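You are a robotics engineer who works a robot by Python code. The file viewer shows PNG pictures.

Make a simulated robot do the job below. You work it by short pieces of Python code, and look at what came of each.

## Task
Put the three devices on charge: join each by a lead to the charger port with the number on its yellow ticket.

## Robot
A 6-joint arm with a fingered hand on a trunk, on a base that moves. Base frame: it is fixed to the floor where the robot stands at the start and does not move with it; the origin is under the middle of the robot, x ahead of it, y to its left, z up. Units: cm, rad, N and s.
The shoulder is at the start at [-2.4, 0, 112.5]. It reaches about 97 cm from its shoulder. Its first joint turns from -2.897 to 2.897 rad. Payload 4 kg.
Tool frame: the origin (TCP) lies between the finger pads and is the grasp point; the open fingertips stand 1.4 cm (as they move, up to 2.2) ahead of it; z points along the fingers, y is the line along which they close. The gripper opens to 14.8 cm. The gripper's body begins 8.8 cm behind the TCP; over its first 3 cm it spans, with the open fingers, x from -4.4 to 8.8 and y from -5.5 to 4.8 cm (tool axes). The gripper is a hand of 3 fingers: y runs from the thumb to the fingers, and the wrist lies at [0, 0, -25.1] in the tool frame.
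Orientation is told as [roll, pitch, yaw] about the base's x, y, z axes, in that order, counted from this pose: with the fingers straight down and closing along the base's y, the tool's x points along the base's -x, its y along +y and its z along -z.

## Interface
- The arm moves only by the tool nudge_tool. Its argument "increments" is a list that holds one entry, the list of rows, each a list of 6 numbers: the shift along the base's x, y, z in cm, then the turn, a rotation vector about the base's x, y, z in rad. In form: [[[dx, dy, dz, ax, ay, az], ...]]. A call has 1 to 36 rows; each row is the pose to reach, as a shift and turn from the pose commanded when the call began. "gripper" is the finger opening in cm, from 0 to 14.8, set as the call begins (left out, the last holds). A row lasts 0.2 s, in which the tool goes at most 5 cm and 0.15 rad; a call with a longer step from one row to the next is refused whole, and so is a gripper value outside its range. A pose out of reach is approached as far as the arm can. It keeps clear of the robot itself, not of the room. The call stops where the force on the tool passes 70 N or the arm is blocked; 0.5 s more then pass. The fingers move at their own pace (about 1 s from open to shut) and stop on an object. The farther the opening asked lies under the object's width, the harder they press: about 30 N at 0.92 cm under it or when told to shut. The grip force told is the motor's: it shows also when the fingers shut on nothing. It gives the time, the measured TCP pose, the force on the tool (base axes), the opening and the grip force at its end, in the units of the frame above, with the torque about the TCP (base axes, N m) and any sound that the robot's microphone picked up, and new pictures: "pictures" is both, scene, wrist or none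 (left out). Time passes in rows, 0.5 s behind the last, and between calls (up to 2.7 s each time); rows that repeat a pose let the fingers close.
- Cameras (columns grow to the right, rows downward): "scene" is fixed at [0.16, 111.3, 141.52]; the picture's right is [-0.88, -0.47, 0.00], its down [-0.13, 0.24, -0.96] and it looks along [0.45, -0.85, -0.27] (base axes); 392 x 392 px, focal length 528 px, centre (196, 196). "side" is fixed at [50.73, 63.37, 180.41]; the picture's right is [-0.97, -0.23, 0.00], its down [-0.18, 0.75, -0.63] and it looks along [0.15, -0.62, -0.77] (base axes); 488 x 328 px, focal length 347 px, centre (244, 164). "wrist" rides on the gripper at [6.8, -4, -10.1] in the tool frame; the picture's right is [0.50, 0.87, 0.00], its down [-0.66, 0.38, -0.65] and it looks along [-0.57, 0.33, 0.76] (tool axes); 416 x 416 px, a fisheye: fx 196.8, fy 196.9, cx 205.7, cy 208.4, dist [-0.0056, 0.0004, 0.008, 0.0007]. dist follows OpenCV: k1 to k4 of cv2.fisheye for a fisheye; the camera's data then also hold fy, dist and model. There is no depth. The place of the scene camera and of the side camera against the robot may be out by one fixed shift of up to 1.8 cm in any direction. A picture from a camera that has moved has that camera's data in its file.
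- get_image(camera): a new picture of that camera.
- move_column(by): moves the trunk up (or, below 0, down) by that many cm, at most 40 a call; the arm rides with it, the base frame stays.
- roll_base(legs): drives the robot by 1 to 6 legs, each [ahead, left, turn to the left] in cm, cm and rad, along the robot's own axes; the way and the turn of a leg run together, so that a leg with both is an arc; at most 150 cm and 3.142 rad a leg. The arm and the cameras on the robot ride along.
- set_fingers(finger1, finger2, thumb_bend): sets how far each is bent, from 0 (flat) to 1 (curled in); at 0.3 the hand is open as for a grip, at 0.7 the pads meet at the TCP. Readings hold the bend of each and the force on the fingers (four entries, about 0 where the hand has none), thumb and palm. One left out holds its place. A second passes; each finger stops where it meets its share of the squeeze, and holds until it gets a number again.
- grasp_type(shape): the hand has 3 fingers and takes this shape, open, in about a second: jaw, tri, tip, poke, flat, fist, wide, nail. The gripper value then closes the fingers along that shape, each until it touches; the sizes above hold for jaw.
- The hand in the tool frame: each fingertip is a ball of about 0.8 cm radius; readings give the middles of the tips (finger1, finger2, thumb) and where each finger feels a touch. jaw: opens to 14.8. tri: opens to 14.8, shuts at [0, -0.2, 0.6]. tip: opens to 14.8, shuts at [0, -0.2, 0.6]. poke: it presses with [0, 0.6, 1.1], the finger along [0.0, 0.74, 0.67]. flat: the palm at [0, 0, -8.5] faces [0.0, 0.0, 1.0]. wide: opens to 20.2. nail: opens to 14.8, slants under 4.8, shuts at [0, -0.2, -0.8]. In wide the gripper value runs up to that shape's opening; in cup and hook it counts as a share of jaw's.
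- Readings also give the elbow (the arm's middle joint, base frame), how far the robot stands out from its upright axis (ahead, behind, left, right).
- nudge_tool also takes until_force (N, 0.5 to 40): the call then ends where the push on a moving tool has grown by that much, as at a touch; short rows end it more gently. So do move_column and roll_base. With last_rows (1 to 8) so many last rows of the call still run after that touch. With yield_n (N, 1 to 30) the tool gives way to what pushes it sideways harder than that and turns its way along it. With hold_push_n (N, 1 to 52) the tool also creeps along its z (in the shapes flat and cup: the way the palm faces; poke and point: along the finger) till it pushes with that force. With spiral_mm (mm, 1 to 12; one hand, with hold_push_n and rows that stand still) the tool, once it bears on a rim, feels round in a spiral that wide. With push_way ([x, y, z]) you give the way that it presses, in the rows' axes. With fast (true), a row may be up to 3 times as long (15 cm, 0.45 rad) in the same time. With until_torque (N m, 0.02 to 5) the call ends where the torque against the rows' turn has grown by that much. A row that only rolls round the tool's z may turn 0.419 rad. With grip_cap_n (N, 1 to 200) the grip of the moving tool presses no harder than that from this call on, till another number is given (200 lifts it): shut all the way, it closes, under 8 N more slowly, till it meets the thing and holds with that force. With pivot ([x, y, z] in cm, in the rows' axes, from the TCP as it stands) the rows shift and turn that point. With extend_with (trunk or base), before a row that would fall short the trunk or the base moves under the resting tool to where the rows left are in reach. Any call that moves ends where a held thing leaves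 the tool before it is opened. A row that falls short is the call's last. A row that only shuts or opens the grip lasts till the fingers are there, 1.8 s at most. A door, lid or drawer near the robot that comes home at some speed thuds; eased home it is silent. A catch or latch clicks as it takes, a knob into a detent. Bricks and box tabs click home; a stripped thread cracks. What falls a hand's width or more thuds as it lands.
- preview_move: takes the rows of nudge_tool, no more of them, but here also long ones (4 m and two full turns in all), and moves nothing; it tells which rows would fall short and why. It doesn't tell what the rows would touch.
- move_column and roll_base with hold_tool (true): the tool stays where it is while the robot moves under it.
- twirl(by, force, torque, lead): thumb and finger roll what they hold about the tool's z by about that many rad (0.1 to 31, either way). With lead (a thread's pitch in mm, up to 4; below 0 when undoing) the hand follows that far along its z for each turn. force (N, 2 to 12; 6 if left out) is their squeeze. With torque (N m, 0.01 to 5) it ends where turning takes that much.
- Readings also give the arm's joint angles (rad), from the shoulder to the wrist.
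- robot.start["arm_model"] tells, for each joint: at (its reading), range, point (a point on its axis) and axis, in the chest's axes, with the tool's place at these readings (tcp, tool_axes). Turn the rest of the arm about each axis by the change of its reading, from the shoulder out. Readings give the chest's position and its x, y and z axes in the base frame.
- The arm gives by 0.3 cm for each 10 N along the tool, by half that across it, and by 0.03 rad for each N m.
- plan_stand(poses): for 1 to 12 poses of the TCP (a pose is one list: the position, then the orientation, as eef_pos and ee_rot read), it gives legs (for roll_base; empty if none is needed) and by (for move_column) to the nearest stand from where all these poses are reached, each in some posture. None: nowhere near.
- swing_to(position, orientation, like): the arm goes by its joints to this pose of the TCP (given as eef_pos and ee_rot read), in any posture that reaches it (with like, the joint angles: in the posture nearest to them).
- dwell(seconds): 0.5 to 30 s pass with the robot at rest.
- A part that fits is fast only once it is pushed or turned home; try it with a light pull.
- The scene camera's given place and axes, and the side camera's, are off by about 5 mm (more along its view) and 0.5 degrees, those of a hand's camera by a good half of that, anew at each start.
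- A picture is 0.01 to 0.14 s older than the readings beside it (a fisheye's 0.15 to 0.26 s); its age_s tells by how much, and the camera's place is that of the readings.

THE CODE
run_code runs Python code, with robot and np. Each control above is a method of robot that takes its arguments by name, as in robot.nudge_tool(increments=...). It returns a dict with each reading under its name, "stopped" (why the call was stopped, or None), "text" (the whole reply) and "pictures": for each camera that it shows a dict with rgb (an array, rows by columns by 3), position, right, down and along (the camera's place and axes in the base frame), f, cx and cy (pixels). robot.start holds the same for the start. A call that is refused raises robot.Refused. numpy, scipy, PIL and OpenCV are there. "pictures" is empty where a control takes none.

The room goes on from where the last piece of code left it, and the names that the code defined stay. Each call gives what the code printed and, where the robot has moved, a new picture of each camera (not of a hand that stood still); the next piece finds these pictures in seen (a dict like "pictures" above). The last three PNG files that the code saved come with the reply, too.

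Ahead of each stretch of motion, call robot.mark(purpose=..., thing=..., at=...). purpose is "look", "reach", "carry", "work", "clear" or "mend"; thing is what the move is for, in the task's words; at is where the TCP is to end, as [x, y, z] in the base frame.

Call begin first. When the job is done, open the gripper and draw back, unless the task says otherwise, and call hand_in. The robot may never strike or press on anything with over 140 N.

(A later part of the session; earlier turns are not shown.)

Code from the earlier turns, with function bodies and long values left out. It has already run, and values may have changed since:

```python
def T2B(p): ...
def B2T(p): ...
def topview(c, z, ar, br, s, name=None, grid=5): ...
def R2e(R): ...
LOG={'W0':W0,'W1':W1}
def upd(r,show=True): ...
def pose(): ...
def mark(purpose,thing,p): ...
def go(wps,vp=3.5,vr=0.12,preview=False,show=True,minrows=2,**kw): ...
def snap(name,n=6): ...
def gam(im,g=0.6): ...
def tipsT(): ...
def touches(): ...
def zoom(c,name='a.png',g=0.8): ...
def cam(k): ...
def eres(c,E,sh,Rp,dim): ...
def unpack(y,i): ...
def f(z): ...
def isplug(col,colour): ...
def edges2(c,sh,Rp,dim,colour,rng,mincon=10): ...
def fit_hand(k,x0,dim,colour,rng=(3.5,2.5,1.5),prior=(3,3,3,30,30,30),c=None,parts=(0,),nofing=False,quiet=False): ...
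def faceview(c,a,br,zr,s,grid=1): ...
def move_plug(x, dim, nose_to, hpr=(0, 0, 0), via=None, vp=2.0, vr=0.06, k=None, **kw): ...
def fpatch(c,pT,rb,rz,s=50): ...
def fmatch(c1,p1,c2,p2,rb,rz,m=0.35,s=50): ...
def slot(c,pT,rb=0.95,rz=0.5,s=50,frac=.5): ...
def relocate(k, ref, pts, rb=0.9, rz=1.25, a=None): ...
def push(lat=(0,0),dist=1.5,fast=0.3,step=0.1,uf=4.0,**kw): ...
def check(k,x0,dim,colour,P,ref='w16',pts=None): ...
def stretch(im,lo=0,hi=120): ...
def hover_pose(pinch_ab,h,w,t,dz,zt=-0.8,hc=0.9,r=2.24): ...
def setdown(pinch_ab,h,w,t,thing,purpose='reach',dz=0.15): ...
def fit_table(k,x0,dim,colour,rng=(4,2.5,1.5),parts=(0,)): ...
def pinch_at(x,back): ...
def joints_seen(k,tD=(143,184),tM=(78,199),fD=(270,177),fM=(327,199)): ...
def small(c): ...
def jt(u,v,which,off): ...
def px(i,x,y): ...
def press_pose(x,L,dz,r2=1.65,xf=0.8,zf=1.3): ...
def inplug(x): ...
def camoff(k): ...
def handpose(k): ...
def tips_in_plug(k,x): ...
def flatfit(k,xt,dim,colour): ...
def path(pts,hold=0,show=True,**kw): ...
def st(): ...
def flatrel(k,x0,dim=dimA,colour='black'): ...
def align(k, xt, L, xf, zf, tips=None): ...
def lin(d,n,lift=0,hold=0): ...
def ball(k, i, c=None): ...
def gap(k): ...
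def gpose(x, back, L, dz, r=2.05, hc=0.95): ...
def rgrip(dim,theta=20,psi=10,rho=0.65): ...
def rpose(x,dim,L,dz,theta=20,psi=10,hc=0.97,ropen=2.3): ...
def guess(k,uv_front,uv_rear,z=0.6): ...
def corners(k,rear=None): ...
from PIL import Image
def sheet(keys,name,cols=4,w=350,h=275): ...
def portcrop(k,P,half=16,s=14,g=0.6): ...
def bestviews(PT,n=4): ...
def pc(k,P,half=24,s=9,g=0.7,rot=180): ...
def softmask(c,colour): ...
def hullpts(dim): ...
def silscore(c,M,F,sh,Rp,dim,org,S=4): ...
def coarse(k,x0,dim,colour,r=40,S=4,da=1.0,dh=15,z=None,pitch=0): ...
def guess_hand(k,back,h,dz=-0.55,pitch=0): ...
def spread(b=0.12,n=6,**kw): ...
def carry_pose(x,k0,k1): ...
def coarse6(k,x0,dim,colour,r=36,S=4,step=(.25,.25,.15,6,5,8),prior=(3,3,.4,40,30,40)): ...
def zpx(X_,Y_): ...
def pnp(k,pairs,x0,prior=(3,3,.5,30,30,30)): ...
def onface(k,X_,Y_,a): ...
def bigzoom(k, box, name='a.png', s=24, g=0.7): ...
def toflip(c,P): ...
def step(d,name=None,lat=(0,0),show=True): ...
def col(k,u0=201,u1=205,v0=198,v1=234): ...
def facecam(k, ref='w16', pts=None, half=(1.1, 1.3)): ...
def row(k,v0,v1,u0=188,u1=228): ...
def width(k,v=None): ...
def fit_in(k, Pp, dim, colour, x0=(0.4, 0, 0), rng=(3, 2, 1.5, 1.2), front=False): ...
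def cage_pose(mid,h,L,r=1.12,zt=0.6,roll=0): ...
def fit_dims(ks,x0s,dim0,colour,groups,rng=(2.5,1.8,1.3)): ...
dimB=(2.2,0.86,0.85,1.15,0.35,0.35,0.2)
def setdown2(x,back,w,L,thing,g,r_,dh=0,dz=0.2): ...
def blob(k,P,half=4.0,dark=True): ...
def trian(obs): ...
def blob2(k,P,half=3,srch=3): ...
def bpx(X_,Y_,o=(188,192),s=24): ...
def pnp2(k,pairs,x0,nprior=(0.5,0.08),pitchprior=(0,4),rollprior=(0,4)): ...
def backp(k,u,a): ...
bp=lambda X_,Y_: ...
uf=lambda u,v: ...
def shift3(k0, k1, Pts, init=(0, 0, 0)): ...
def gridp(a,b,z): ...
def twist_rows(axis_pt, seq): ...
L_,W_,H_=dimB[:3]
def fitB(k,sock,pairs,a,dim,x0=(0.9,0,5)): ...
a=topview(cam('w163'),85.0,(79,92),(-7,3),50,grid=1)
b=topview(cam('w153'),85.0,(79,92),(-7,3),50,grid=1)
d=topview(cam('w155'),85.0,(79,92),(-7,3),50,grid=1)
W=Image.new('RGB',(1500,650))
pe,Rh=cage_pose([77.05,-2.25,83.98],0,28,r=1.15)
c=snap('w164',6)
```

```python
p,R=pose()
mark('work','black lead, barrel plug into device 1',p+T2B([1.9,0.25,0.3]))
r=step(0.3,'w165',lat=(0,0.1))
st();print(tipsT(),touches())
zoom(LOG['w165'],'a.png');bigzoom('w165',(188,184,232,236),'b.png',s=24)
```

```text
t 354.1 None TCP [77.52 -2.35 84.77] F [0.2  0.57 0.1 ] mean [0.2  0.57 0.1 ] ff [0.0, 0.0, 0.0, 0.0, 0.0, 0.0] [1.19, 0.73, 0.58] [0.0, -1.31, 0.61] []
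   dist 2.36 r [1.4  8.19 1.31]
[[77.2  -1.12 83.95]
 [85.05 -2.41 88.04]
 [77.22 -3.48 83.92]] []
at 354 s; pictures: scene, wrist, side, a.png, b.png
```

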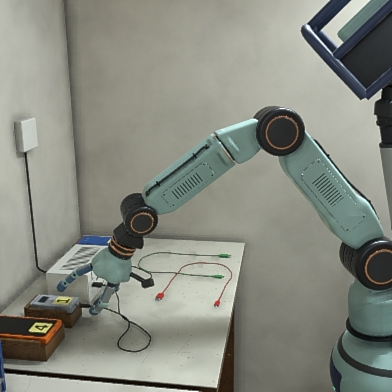

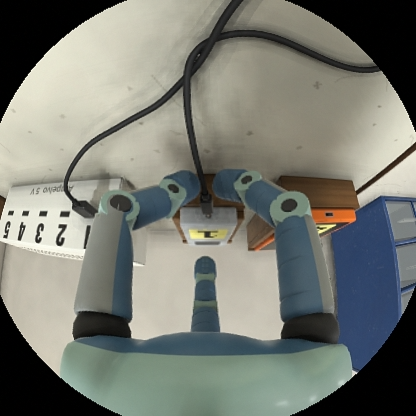

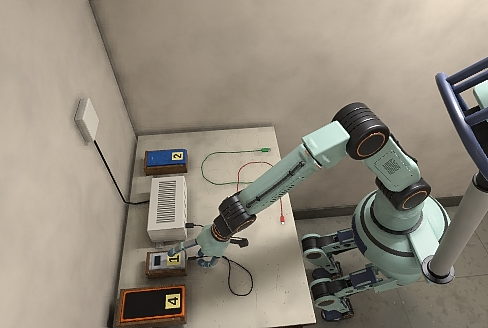

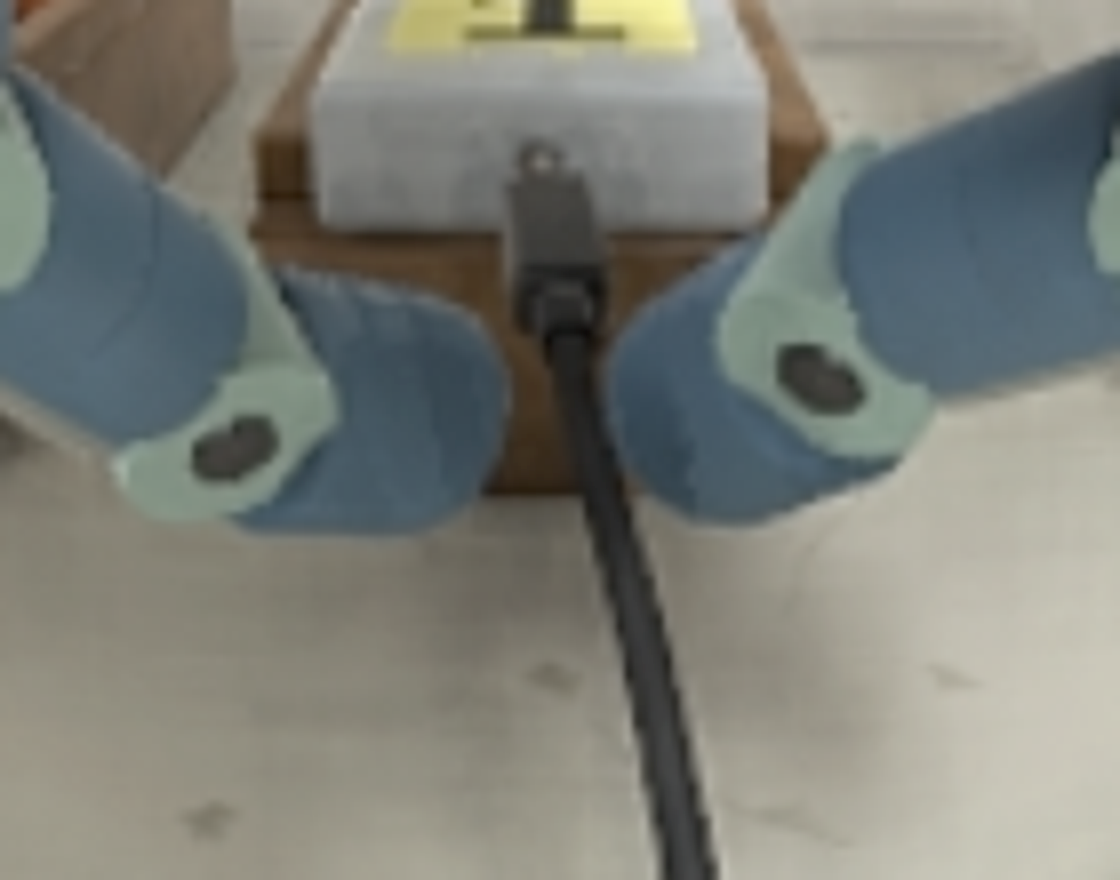

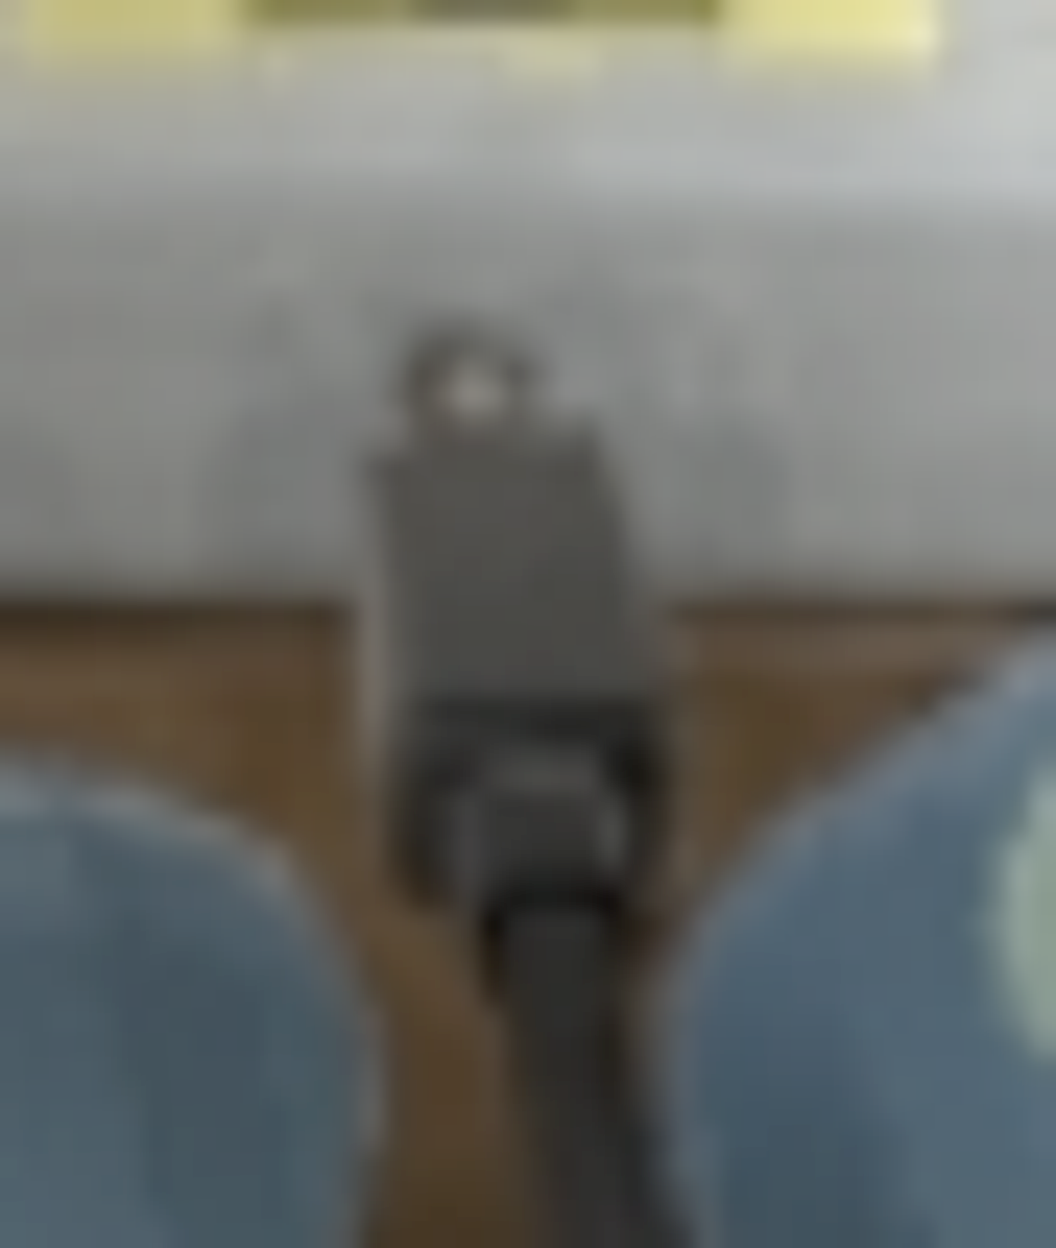

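```python
o1=(192,196);o2=(188,184)
print('rear top',trian([('w163',bpx(410,755,o1)),('w165',bpx(535,700,o2))]))
print('shoulder top',trian([('w163',bpx(455,335,o1)),('w165',bpx(485,440,o2))]))
print('socket',trian([('w163',bpx(457,265,o1)),('w165',bpx(470,390,o2))]))
print('neck end',trian([('w163',bpx(385,985,o1)),('w165',bpx(555,895,o2))]))
pairs=[((0,0,H_/2),bpx(485,440,o2)),((-L_,0,H_/2),bpx(535,700,o2)),((-L_,0,-H_/2),bpx(530,920,o2))]
for a in (81.57,81.87):fitB('w165',bpx(470,390,o2),pairs,a,dimB)
p,R=handpose('w165');print(B2T(p+LOG['w165']['tips']@R.T))
```

```text
[0.02, 0.02]
rear top [78.15 -2.3  84.47]
[0.01, 0.01]
shoulder top [80.74 -2.11 84.36]
[0.01, 0.01]
socket [81.25 -2.05 84.36]
[0.02, 0.02]
neck end [77.68 -2.33 84.11]
a 81.57 P [81.57 -2.05 84.24] gap,h,pitch [1.47 3.61 0.19] res [-0.3  1.1  0.1  0.9 -0.1 -1.5] rear [77.91 -2.28 84.22]
a 81.87 P [81.87 -2.04 84.13] gap,h,pitch [1.48 3.66 0.55] res [-0.3  0.9  0.1  0.8 -0.1 -1.3] rear [78.2  -2.28 84.1 ]
[[77.19 -1.04 83.87]
 [85.03 -2.32 87.98]
 [77.21 -3.4  83.85]]
at 354 s; pictures: none, as the robot has not moved
```

```python
r=upd(robot.set_fingers(finger1=0.692,thumb_bend=0.686))
st()
r=step(0.25,'w166',lat=(0.05,0.18))
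st();print(tipsT(),touches())
zoom(LOG['w166'],'a.png');bigzoom('w166',(188,184,232,236),'b.png',s=24)
```

```text
t 355.0 stop None TCP_T [77.5  -2.33 84.8 ] rot [0.261, -0.411, -0.248] F_T [ 0.15 -0.79 -0.2 ] tq [0.0, 0.03, 0.02]
   bend [0.69, 0.3, 0.68] ff [0.1, 0.0, 0.1, 0.1, 0.0, 0.1] tips [[0.94, 0.43, 0.56], [-7.11, 4.07, 0.59], [-0.01, -1.22, 0.67]] gf 0.1 q [-0.257, 0.34, 0.0, 1.655, -0.346, 0.483, -0.543]
    {'mean force': [0.05, -0.26, 0.01]}
   dist 1.91 r [1.03 8.19 1.22]
t 356.1 None TCP [77.82 -2.22 84.87] F [0.   0.32 0.7 ] mean [0.   0.32 0.7 ] ff [0.0, 0.1, 0.0, 0.0, 0.0, 0.1] [0.94, 0.43, 0.56] [-0.01, -1.22, 0.67] []
   dist 1.91 r [1.03 8.19 1.22]
[[77.55 -1.37 84.1 ]
 [85.35 -2.27 88.15]
 [77.59 -3.28 83.99]] []
at 356 s; pictures: scene, wrist, side, a.png, b.png
```

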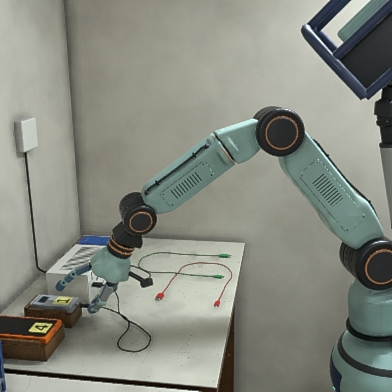

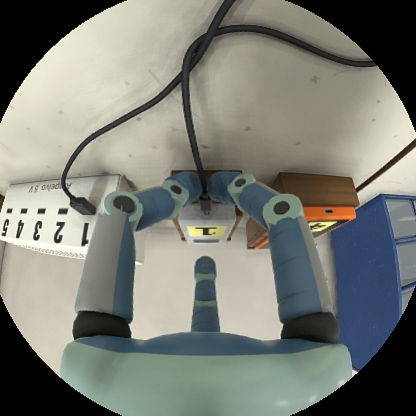

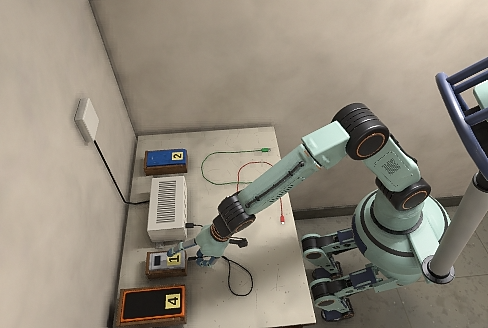

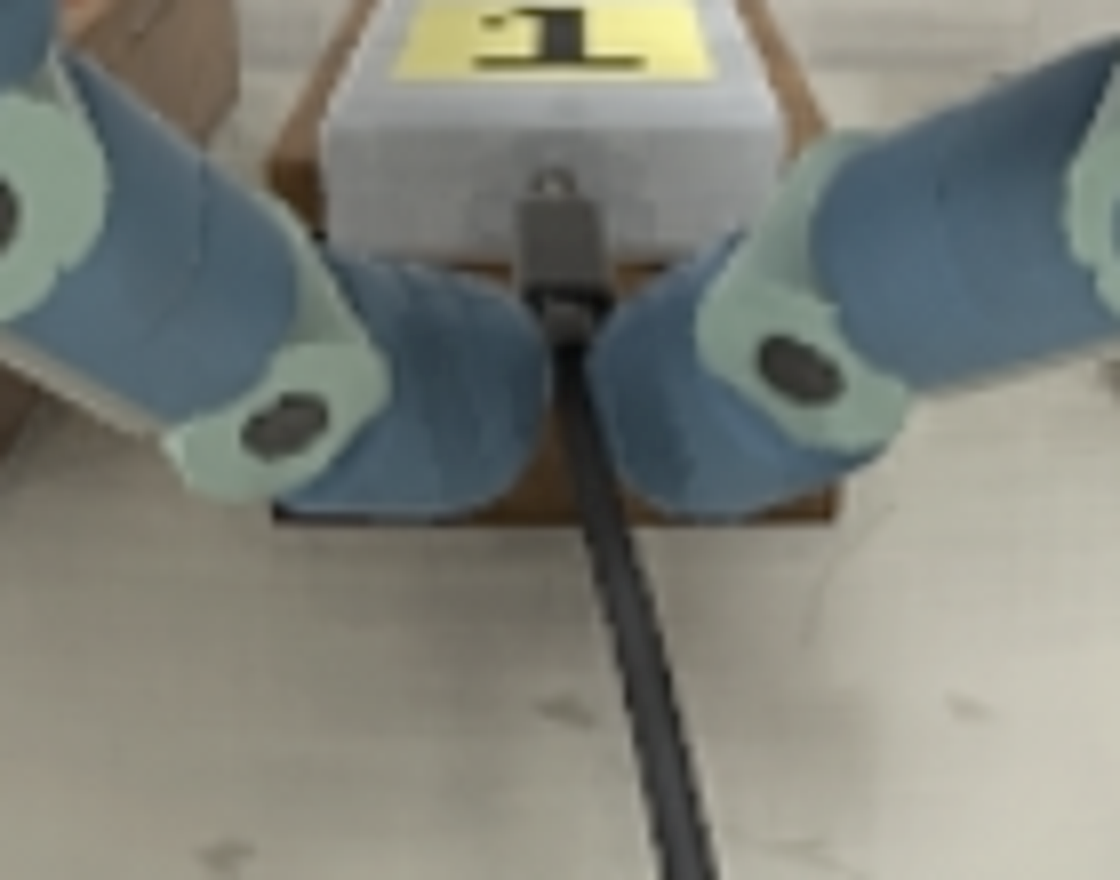

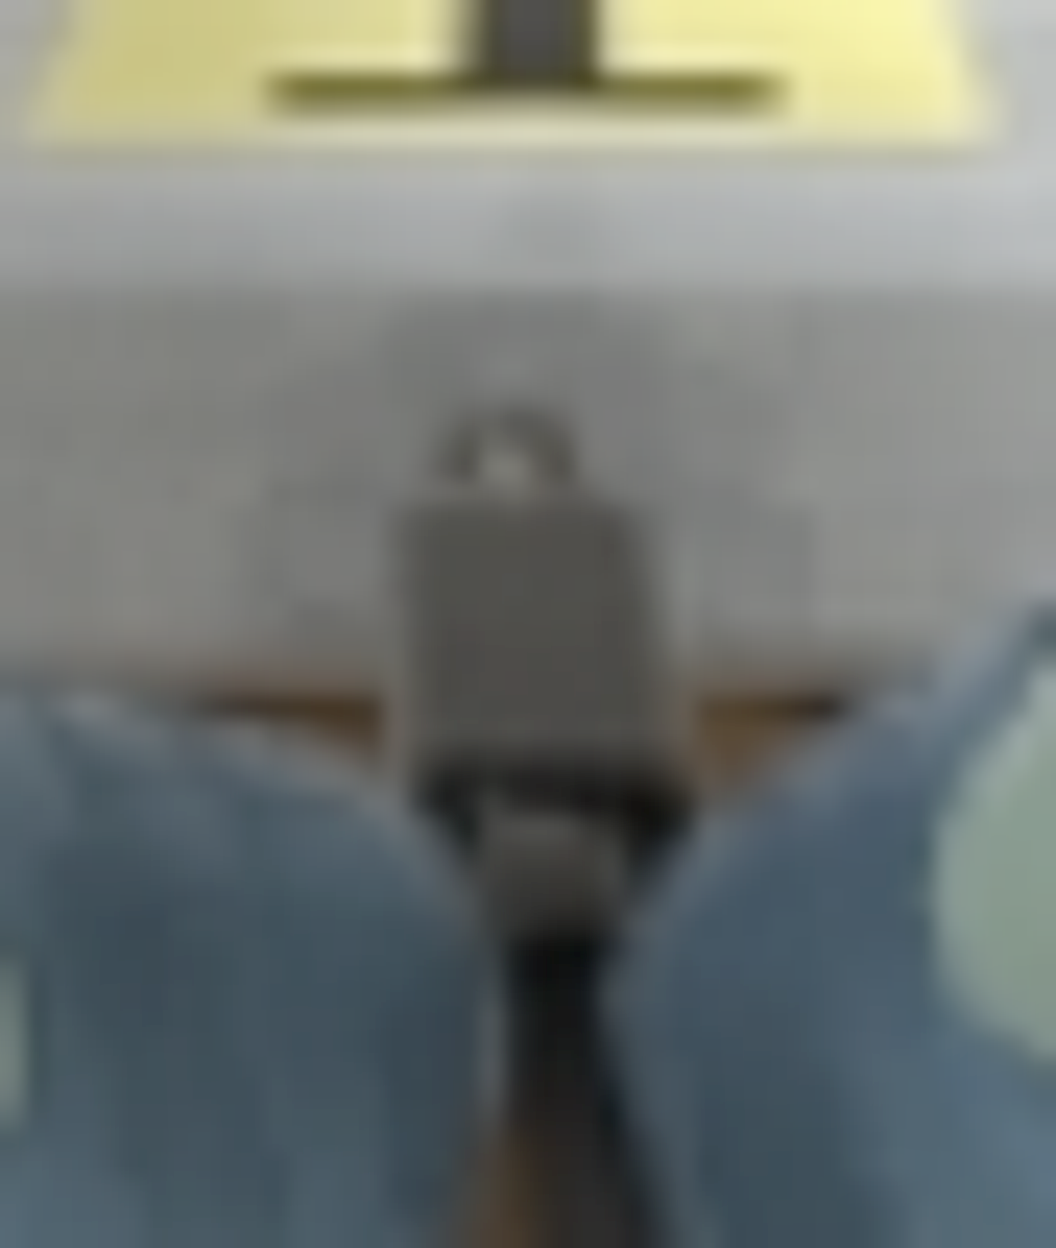

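```python
r=step(0.35,'w167',lat=(0.12,0.05))
st();print(tipsT(),touches())
zoom(LOG['w167'],'a.png');bigzoom('w167',(188,184,232,236),'b.png',s=24)
```

```text
t 357.0 None TCP [78.06 -2.07 84.92] F [ 0.03 -0.22  0.6 ] mean [ 0.03 -0.22  0.6 ] ff [0.4, 0.0, 0.1, 0.1, 0.0, 0.0] [0.94, 0.43, 0.56] [-0.01, -1.22, 0.67] []
   dist 1.91 r [1.03 8.19 1.22] n0 [-0.78 -0.22  0.2 ]
[[77.79 -1.22 84.15]
 [85.59 -2.13 88.2 ]
 [77.84 -3.13 84.04]] [[78.38, -1.81, 84.23], None, None]
at 357 s; pictures: scene, wrist, side, a.png, b.png
```

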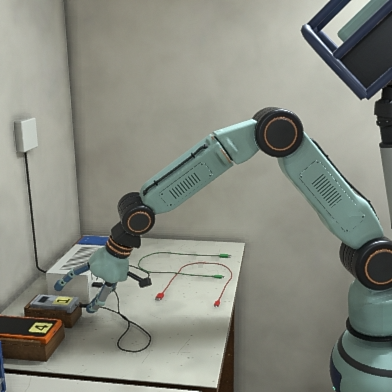

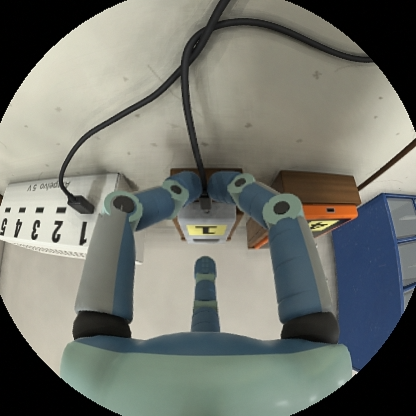

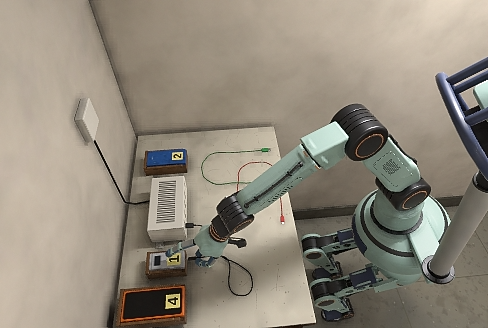

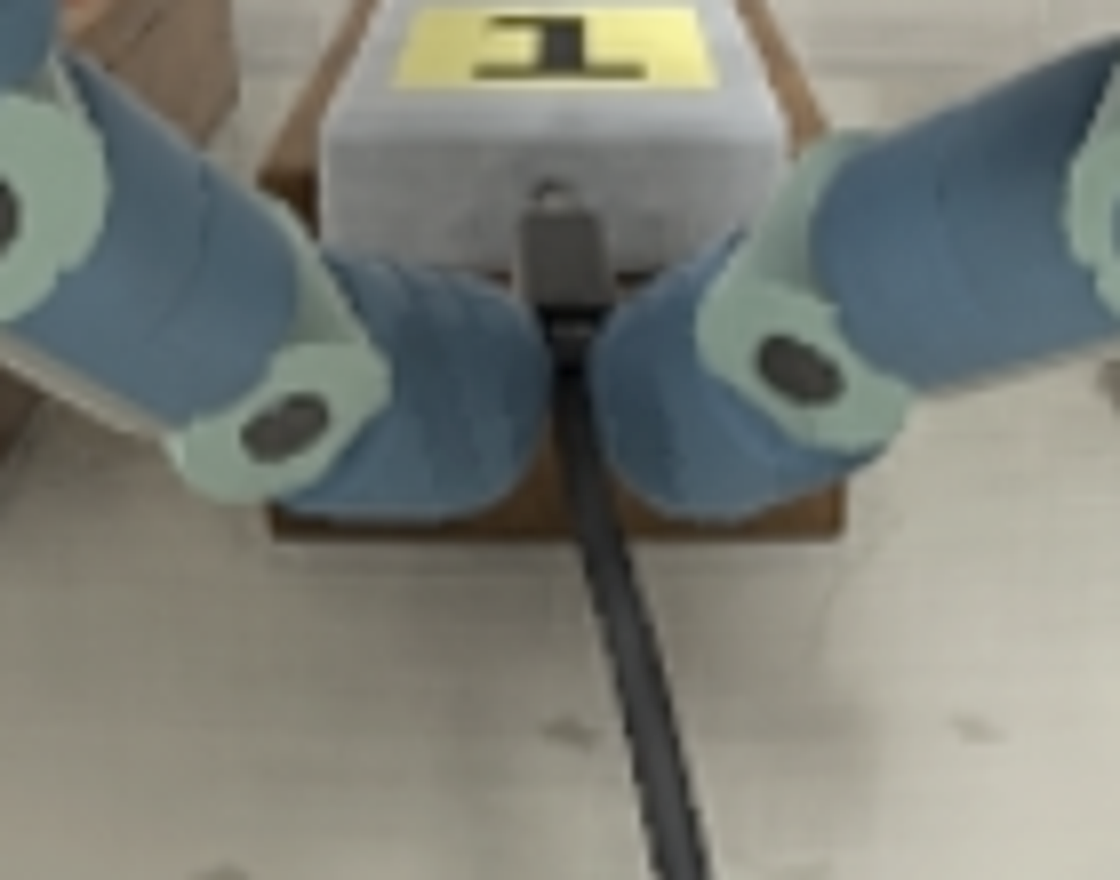

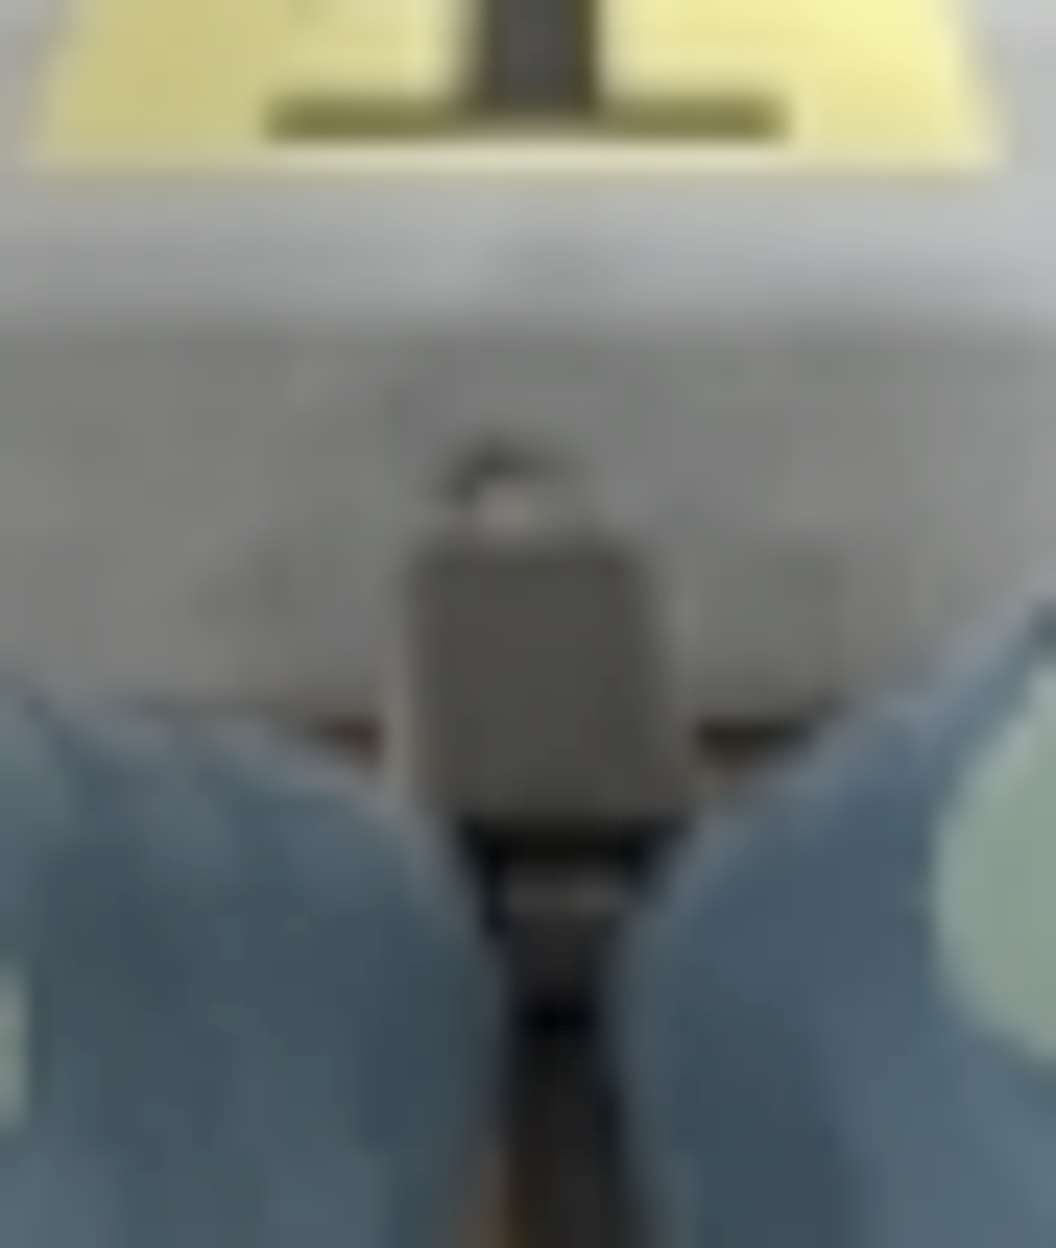

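```python
r=step(0.4,'w168',lat=(0.05,0.0))
st();print(tipsT(),touches())
zoom(LOG['w168'],'a.png');bigzoom('w168',(188,184,232,236),'b.png',s=24)
```

```text
t 357.7 stopped in row 2: the held thing left the tool; the commanded pose is now the measured one TCP [78.07 -2.07 84.95] F [-0.09  0.03 -0.2 ] mean [-0.09  0.03 -0.2 ] ff [0.8, 0.0, 0.1, 0.1, 0.1, 0.0] [0.88, 0.57, 0.61] [-0.01, -1.22, 0.67] []
   dist 2.00 r [1.05 8.19 1.22] n0 [-0.65 -0.37  0.3 ]
[[77.93 -1.13 84.19]
 [85.6  -2.12 88.23]
 [77.85 -3.12 84.07]] [[78.41, -1.77, 84.1], None, None]
at 358 s; pictures: scene, wrist, side, a.png, b.png
```

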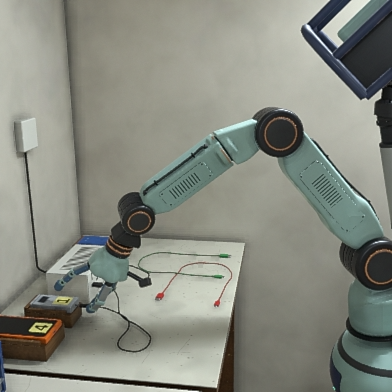

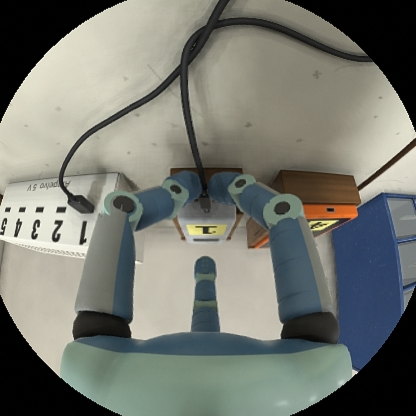

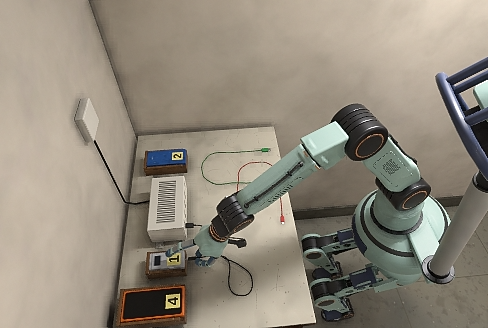

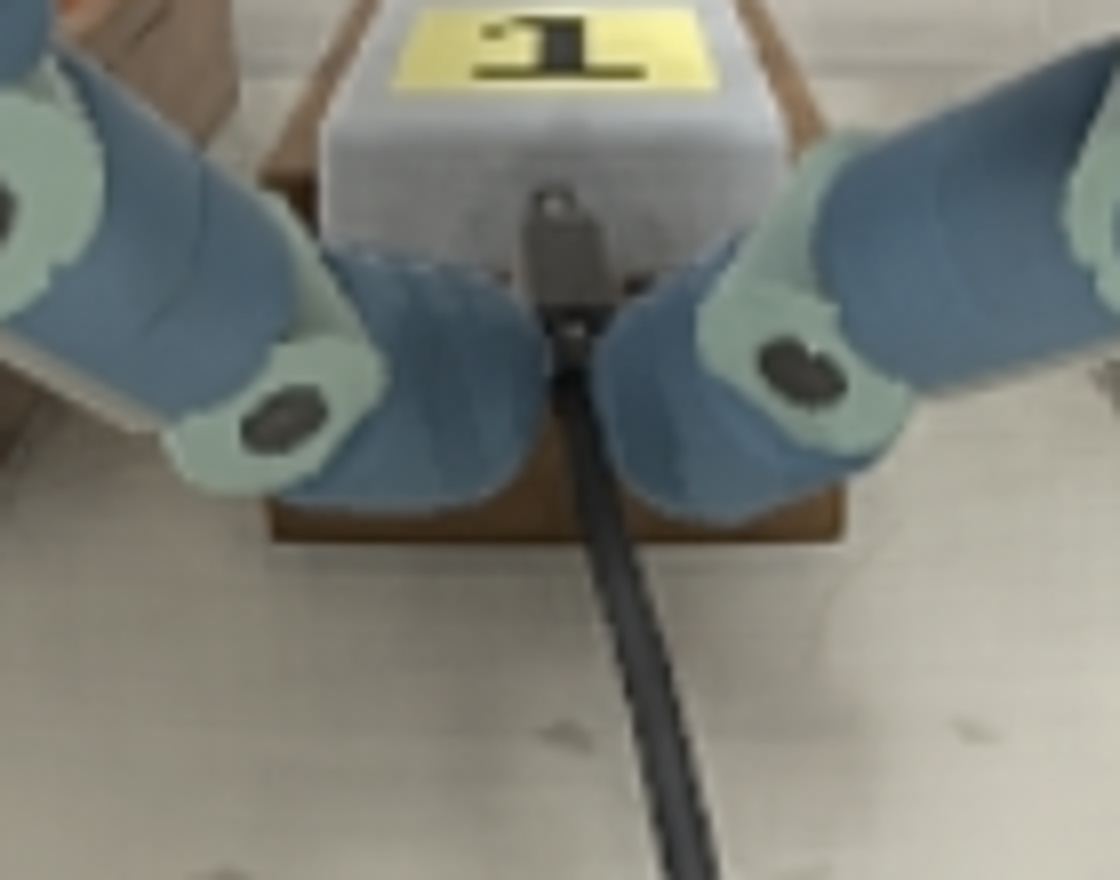

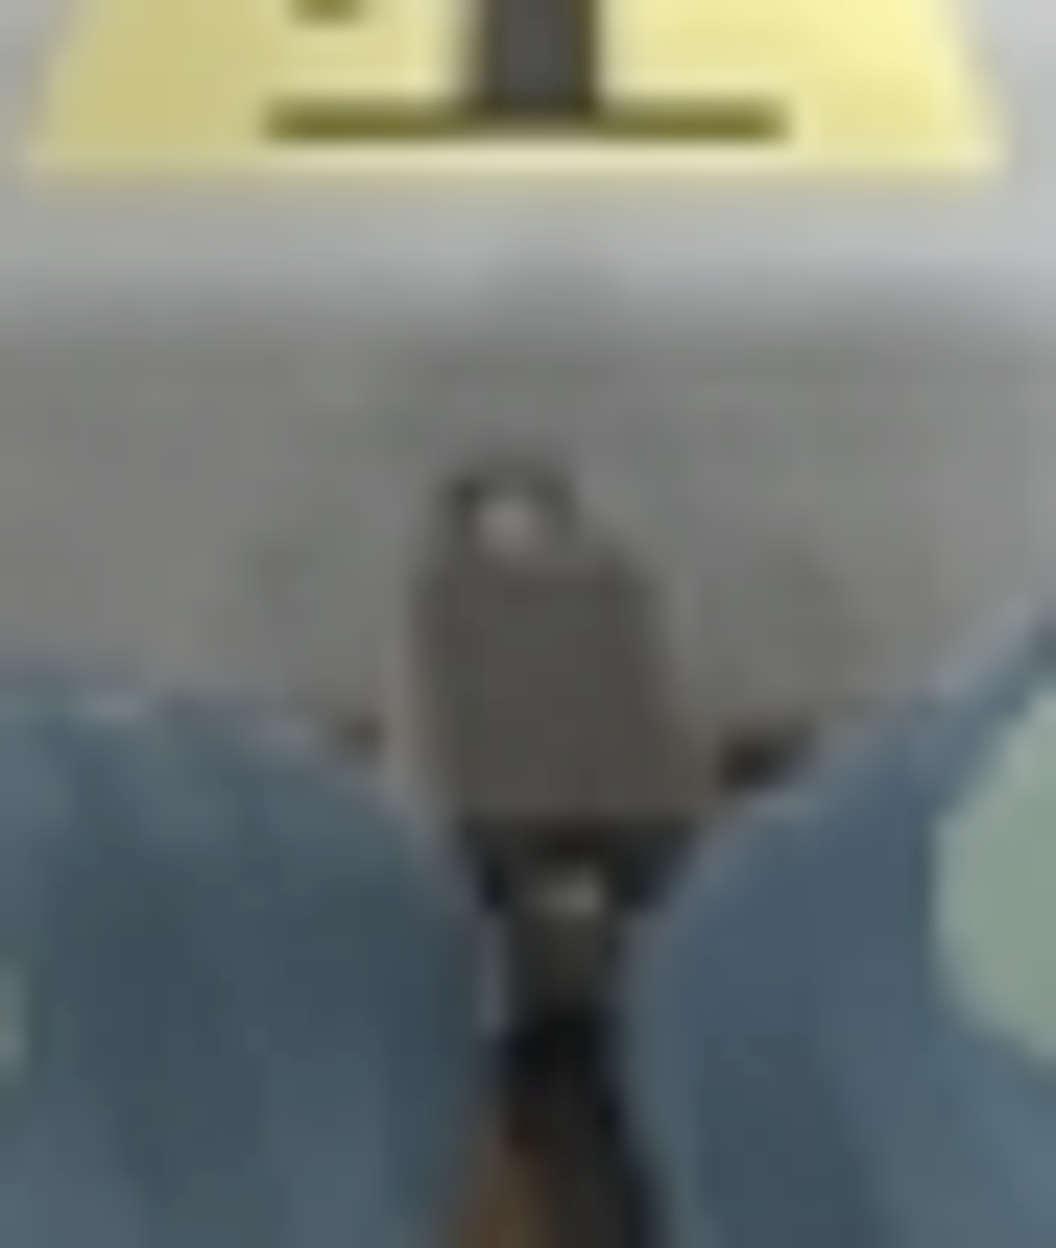

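```python
r=step(0.4,'w169',lat=(0.06,0.0))
st();print(tipsT(),touches())
zoom(LOG['w169'],'a.png');bigzoom('w169',(188,184,232,236),'b.png',s=24)
```

```text
t 358.8 None TCP [78.39 -2.11 85.05] F [-3.89 -0.24 -0.2 ] mean [-3.89 -0.24 -0.2 ] ff [3.0, 0.0, 0.0, 0.0, 3.6, 0.1] [0.83, 0.66, 0.67] [0.02, -1.25, 0.65] []
   dist 2.07 r [1.06 8.19 1.25] n0 [-0.46 -0.5   0.15] n2 [-0.02  0.62  0.17]
[[78.36 -1.12 84.28]
 [85.93 -2.18 88.32]
 [78.12 -3.18 84.17]] [[78.56, -1.79, 84.21], None, [78.49, -2.66, 84.18]]
at 359 s; pictures: scene, wrist, side, a.png, b.png
```

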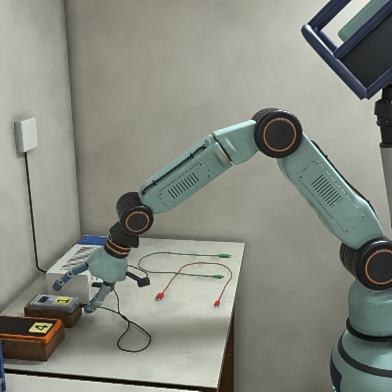

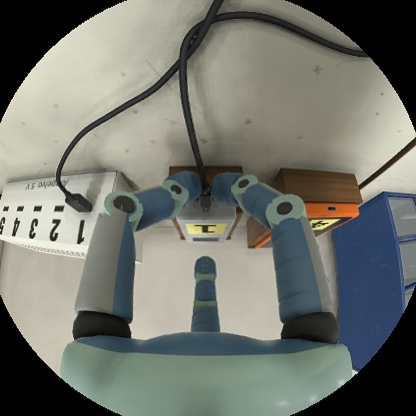

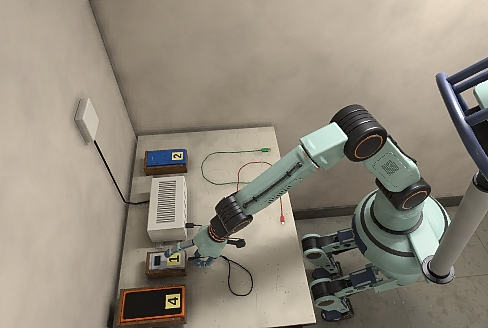

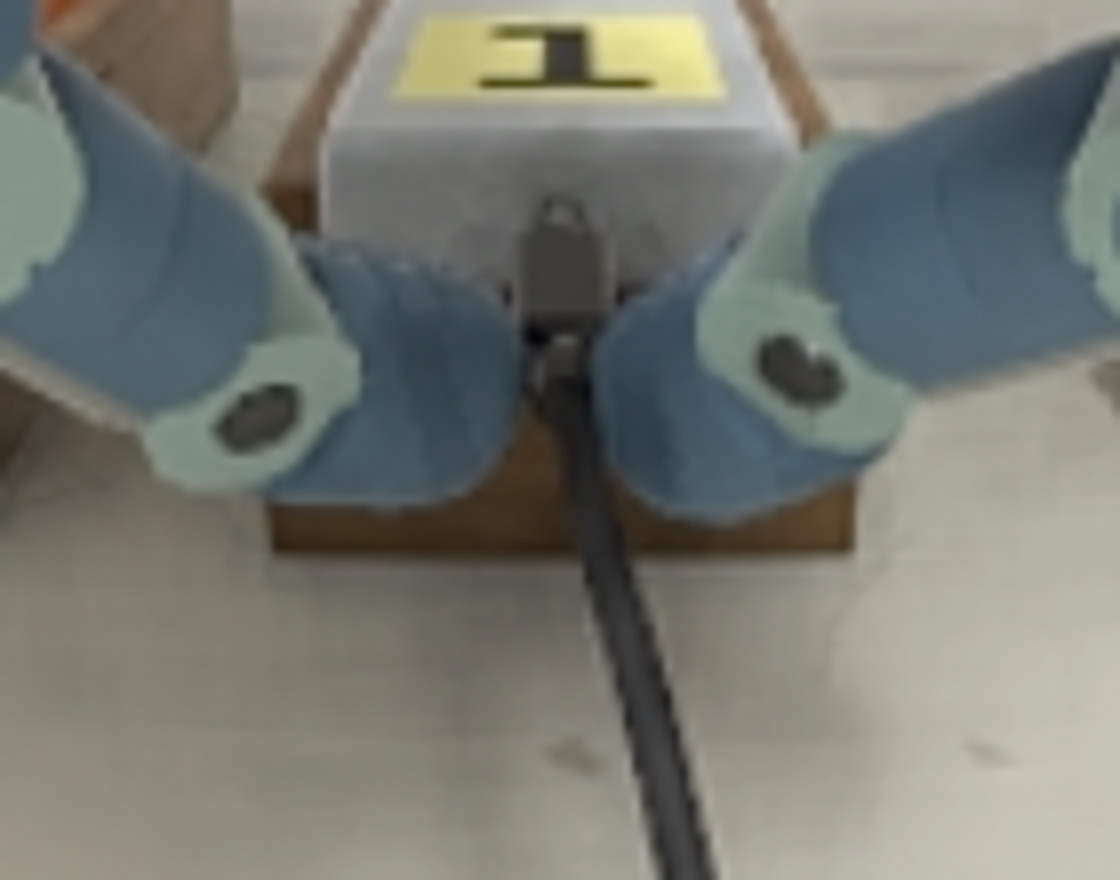

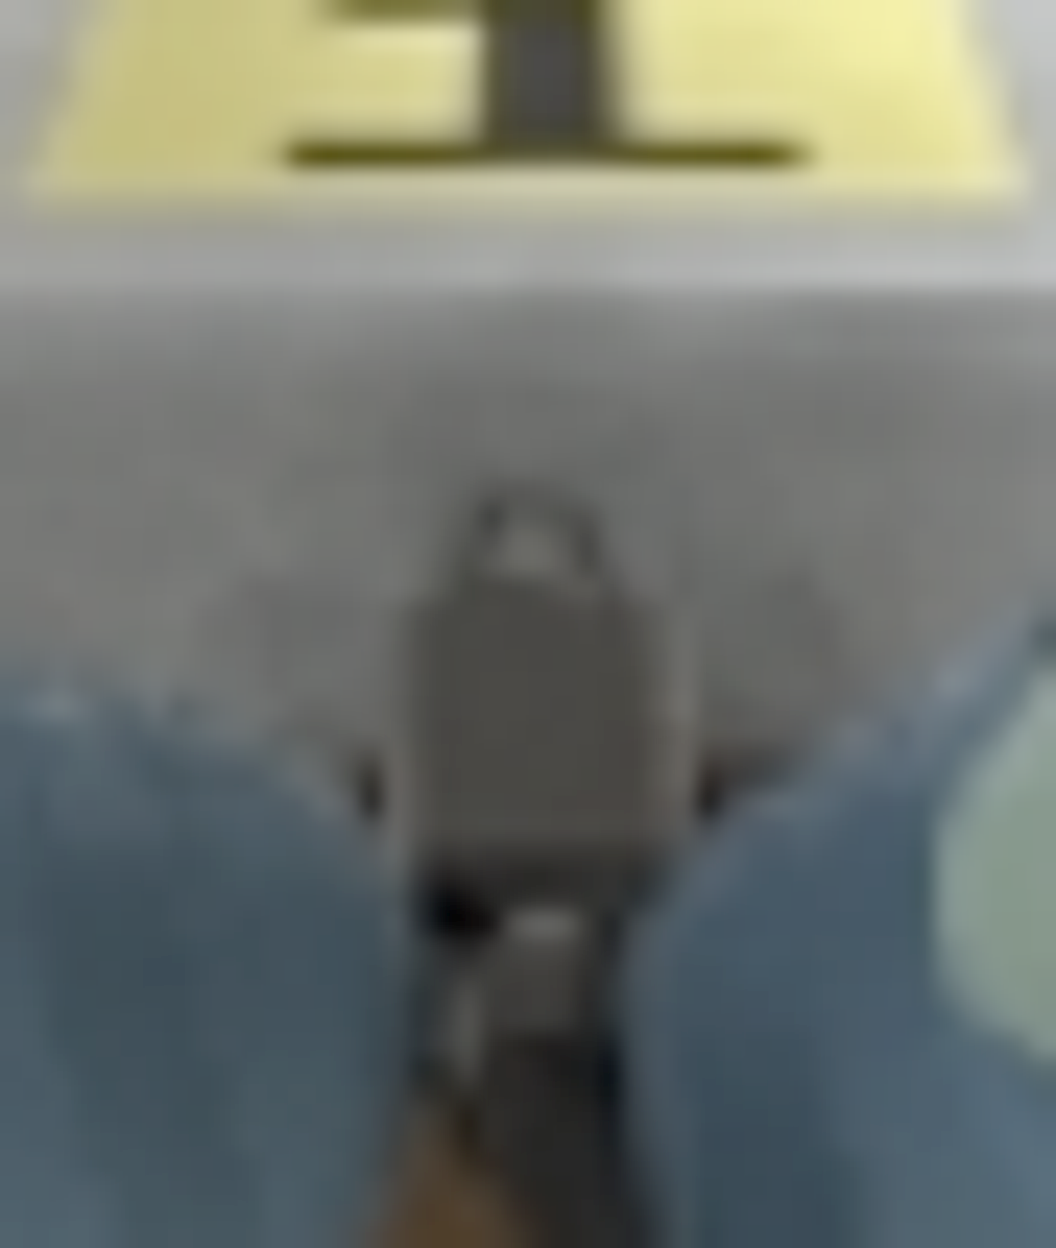

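```python
r=step(0.3,'w170',lat=(0.0,-0.02))
st();print(tipsT(),touches())
zoom(LOG['w170'],'a.png');bigzoom('w170',(188,184,232,236),'b.png',s=24)
```

```text
t 359.8 None TCP [78.69 -2.04 85.02] F [-3.33 -0.44 -0.2 ] mean [-3.33 -0.44 -0.2 ] ff [3.0, 0.0, 0.1, 0.0, 3.1, 0.0] [1.17, 0.61, 0.5] [-0.02, -1.06, 0.48] []
   dist 2.05 r [1.32 8.19 1.06] n0 [-0.32 -0.38  0.11] n2 [ 0.35  0.53 -0.03]
[[78.3  -0.92 84.25]
 [86.23 -2.09 88.29]
 [78.46 -2.96 84.35]] [[78.43, -1.41, 84.19], None, [78.41, -2.33, 84.37]]
at 360 s; pictures: scene, wrist, side, a.png, b.png
```

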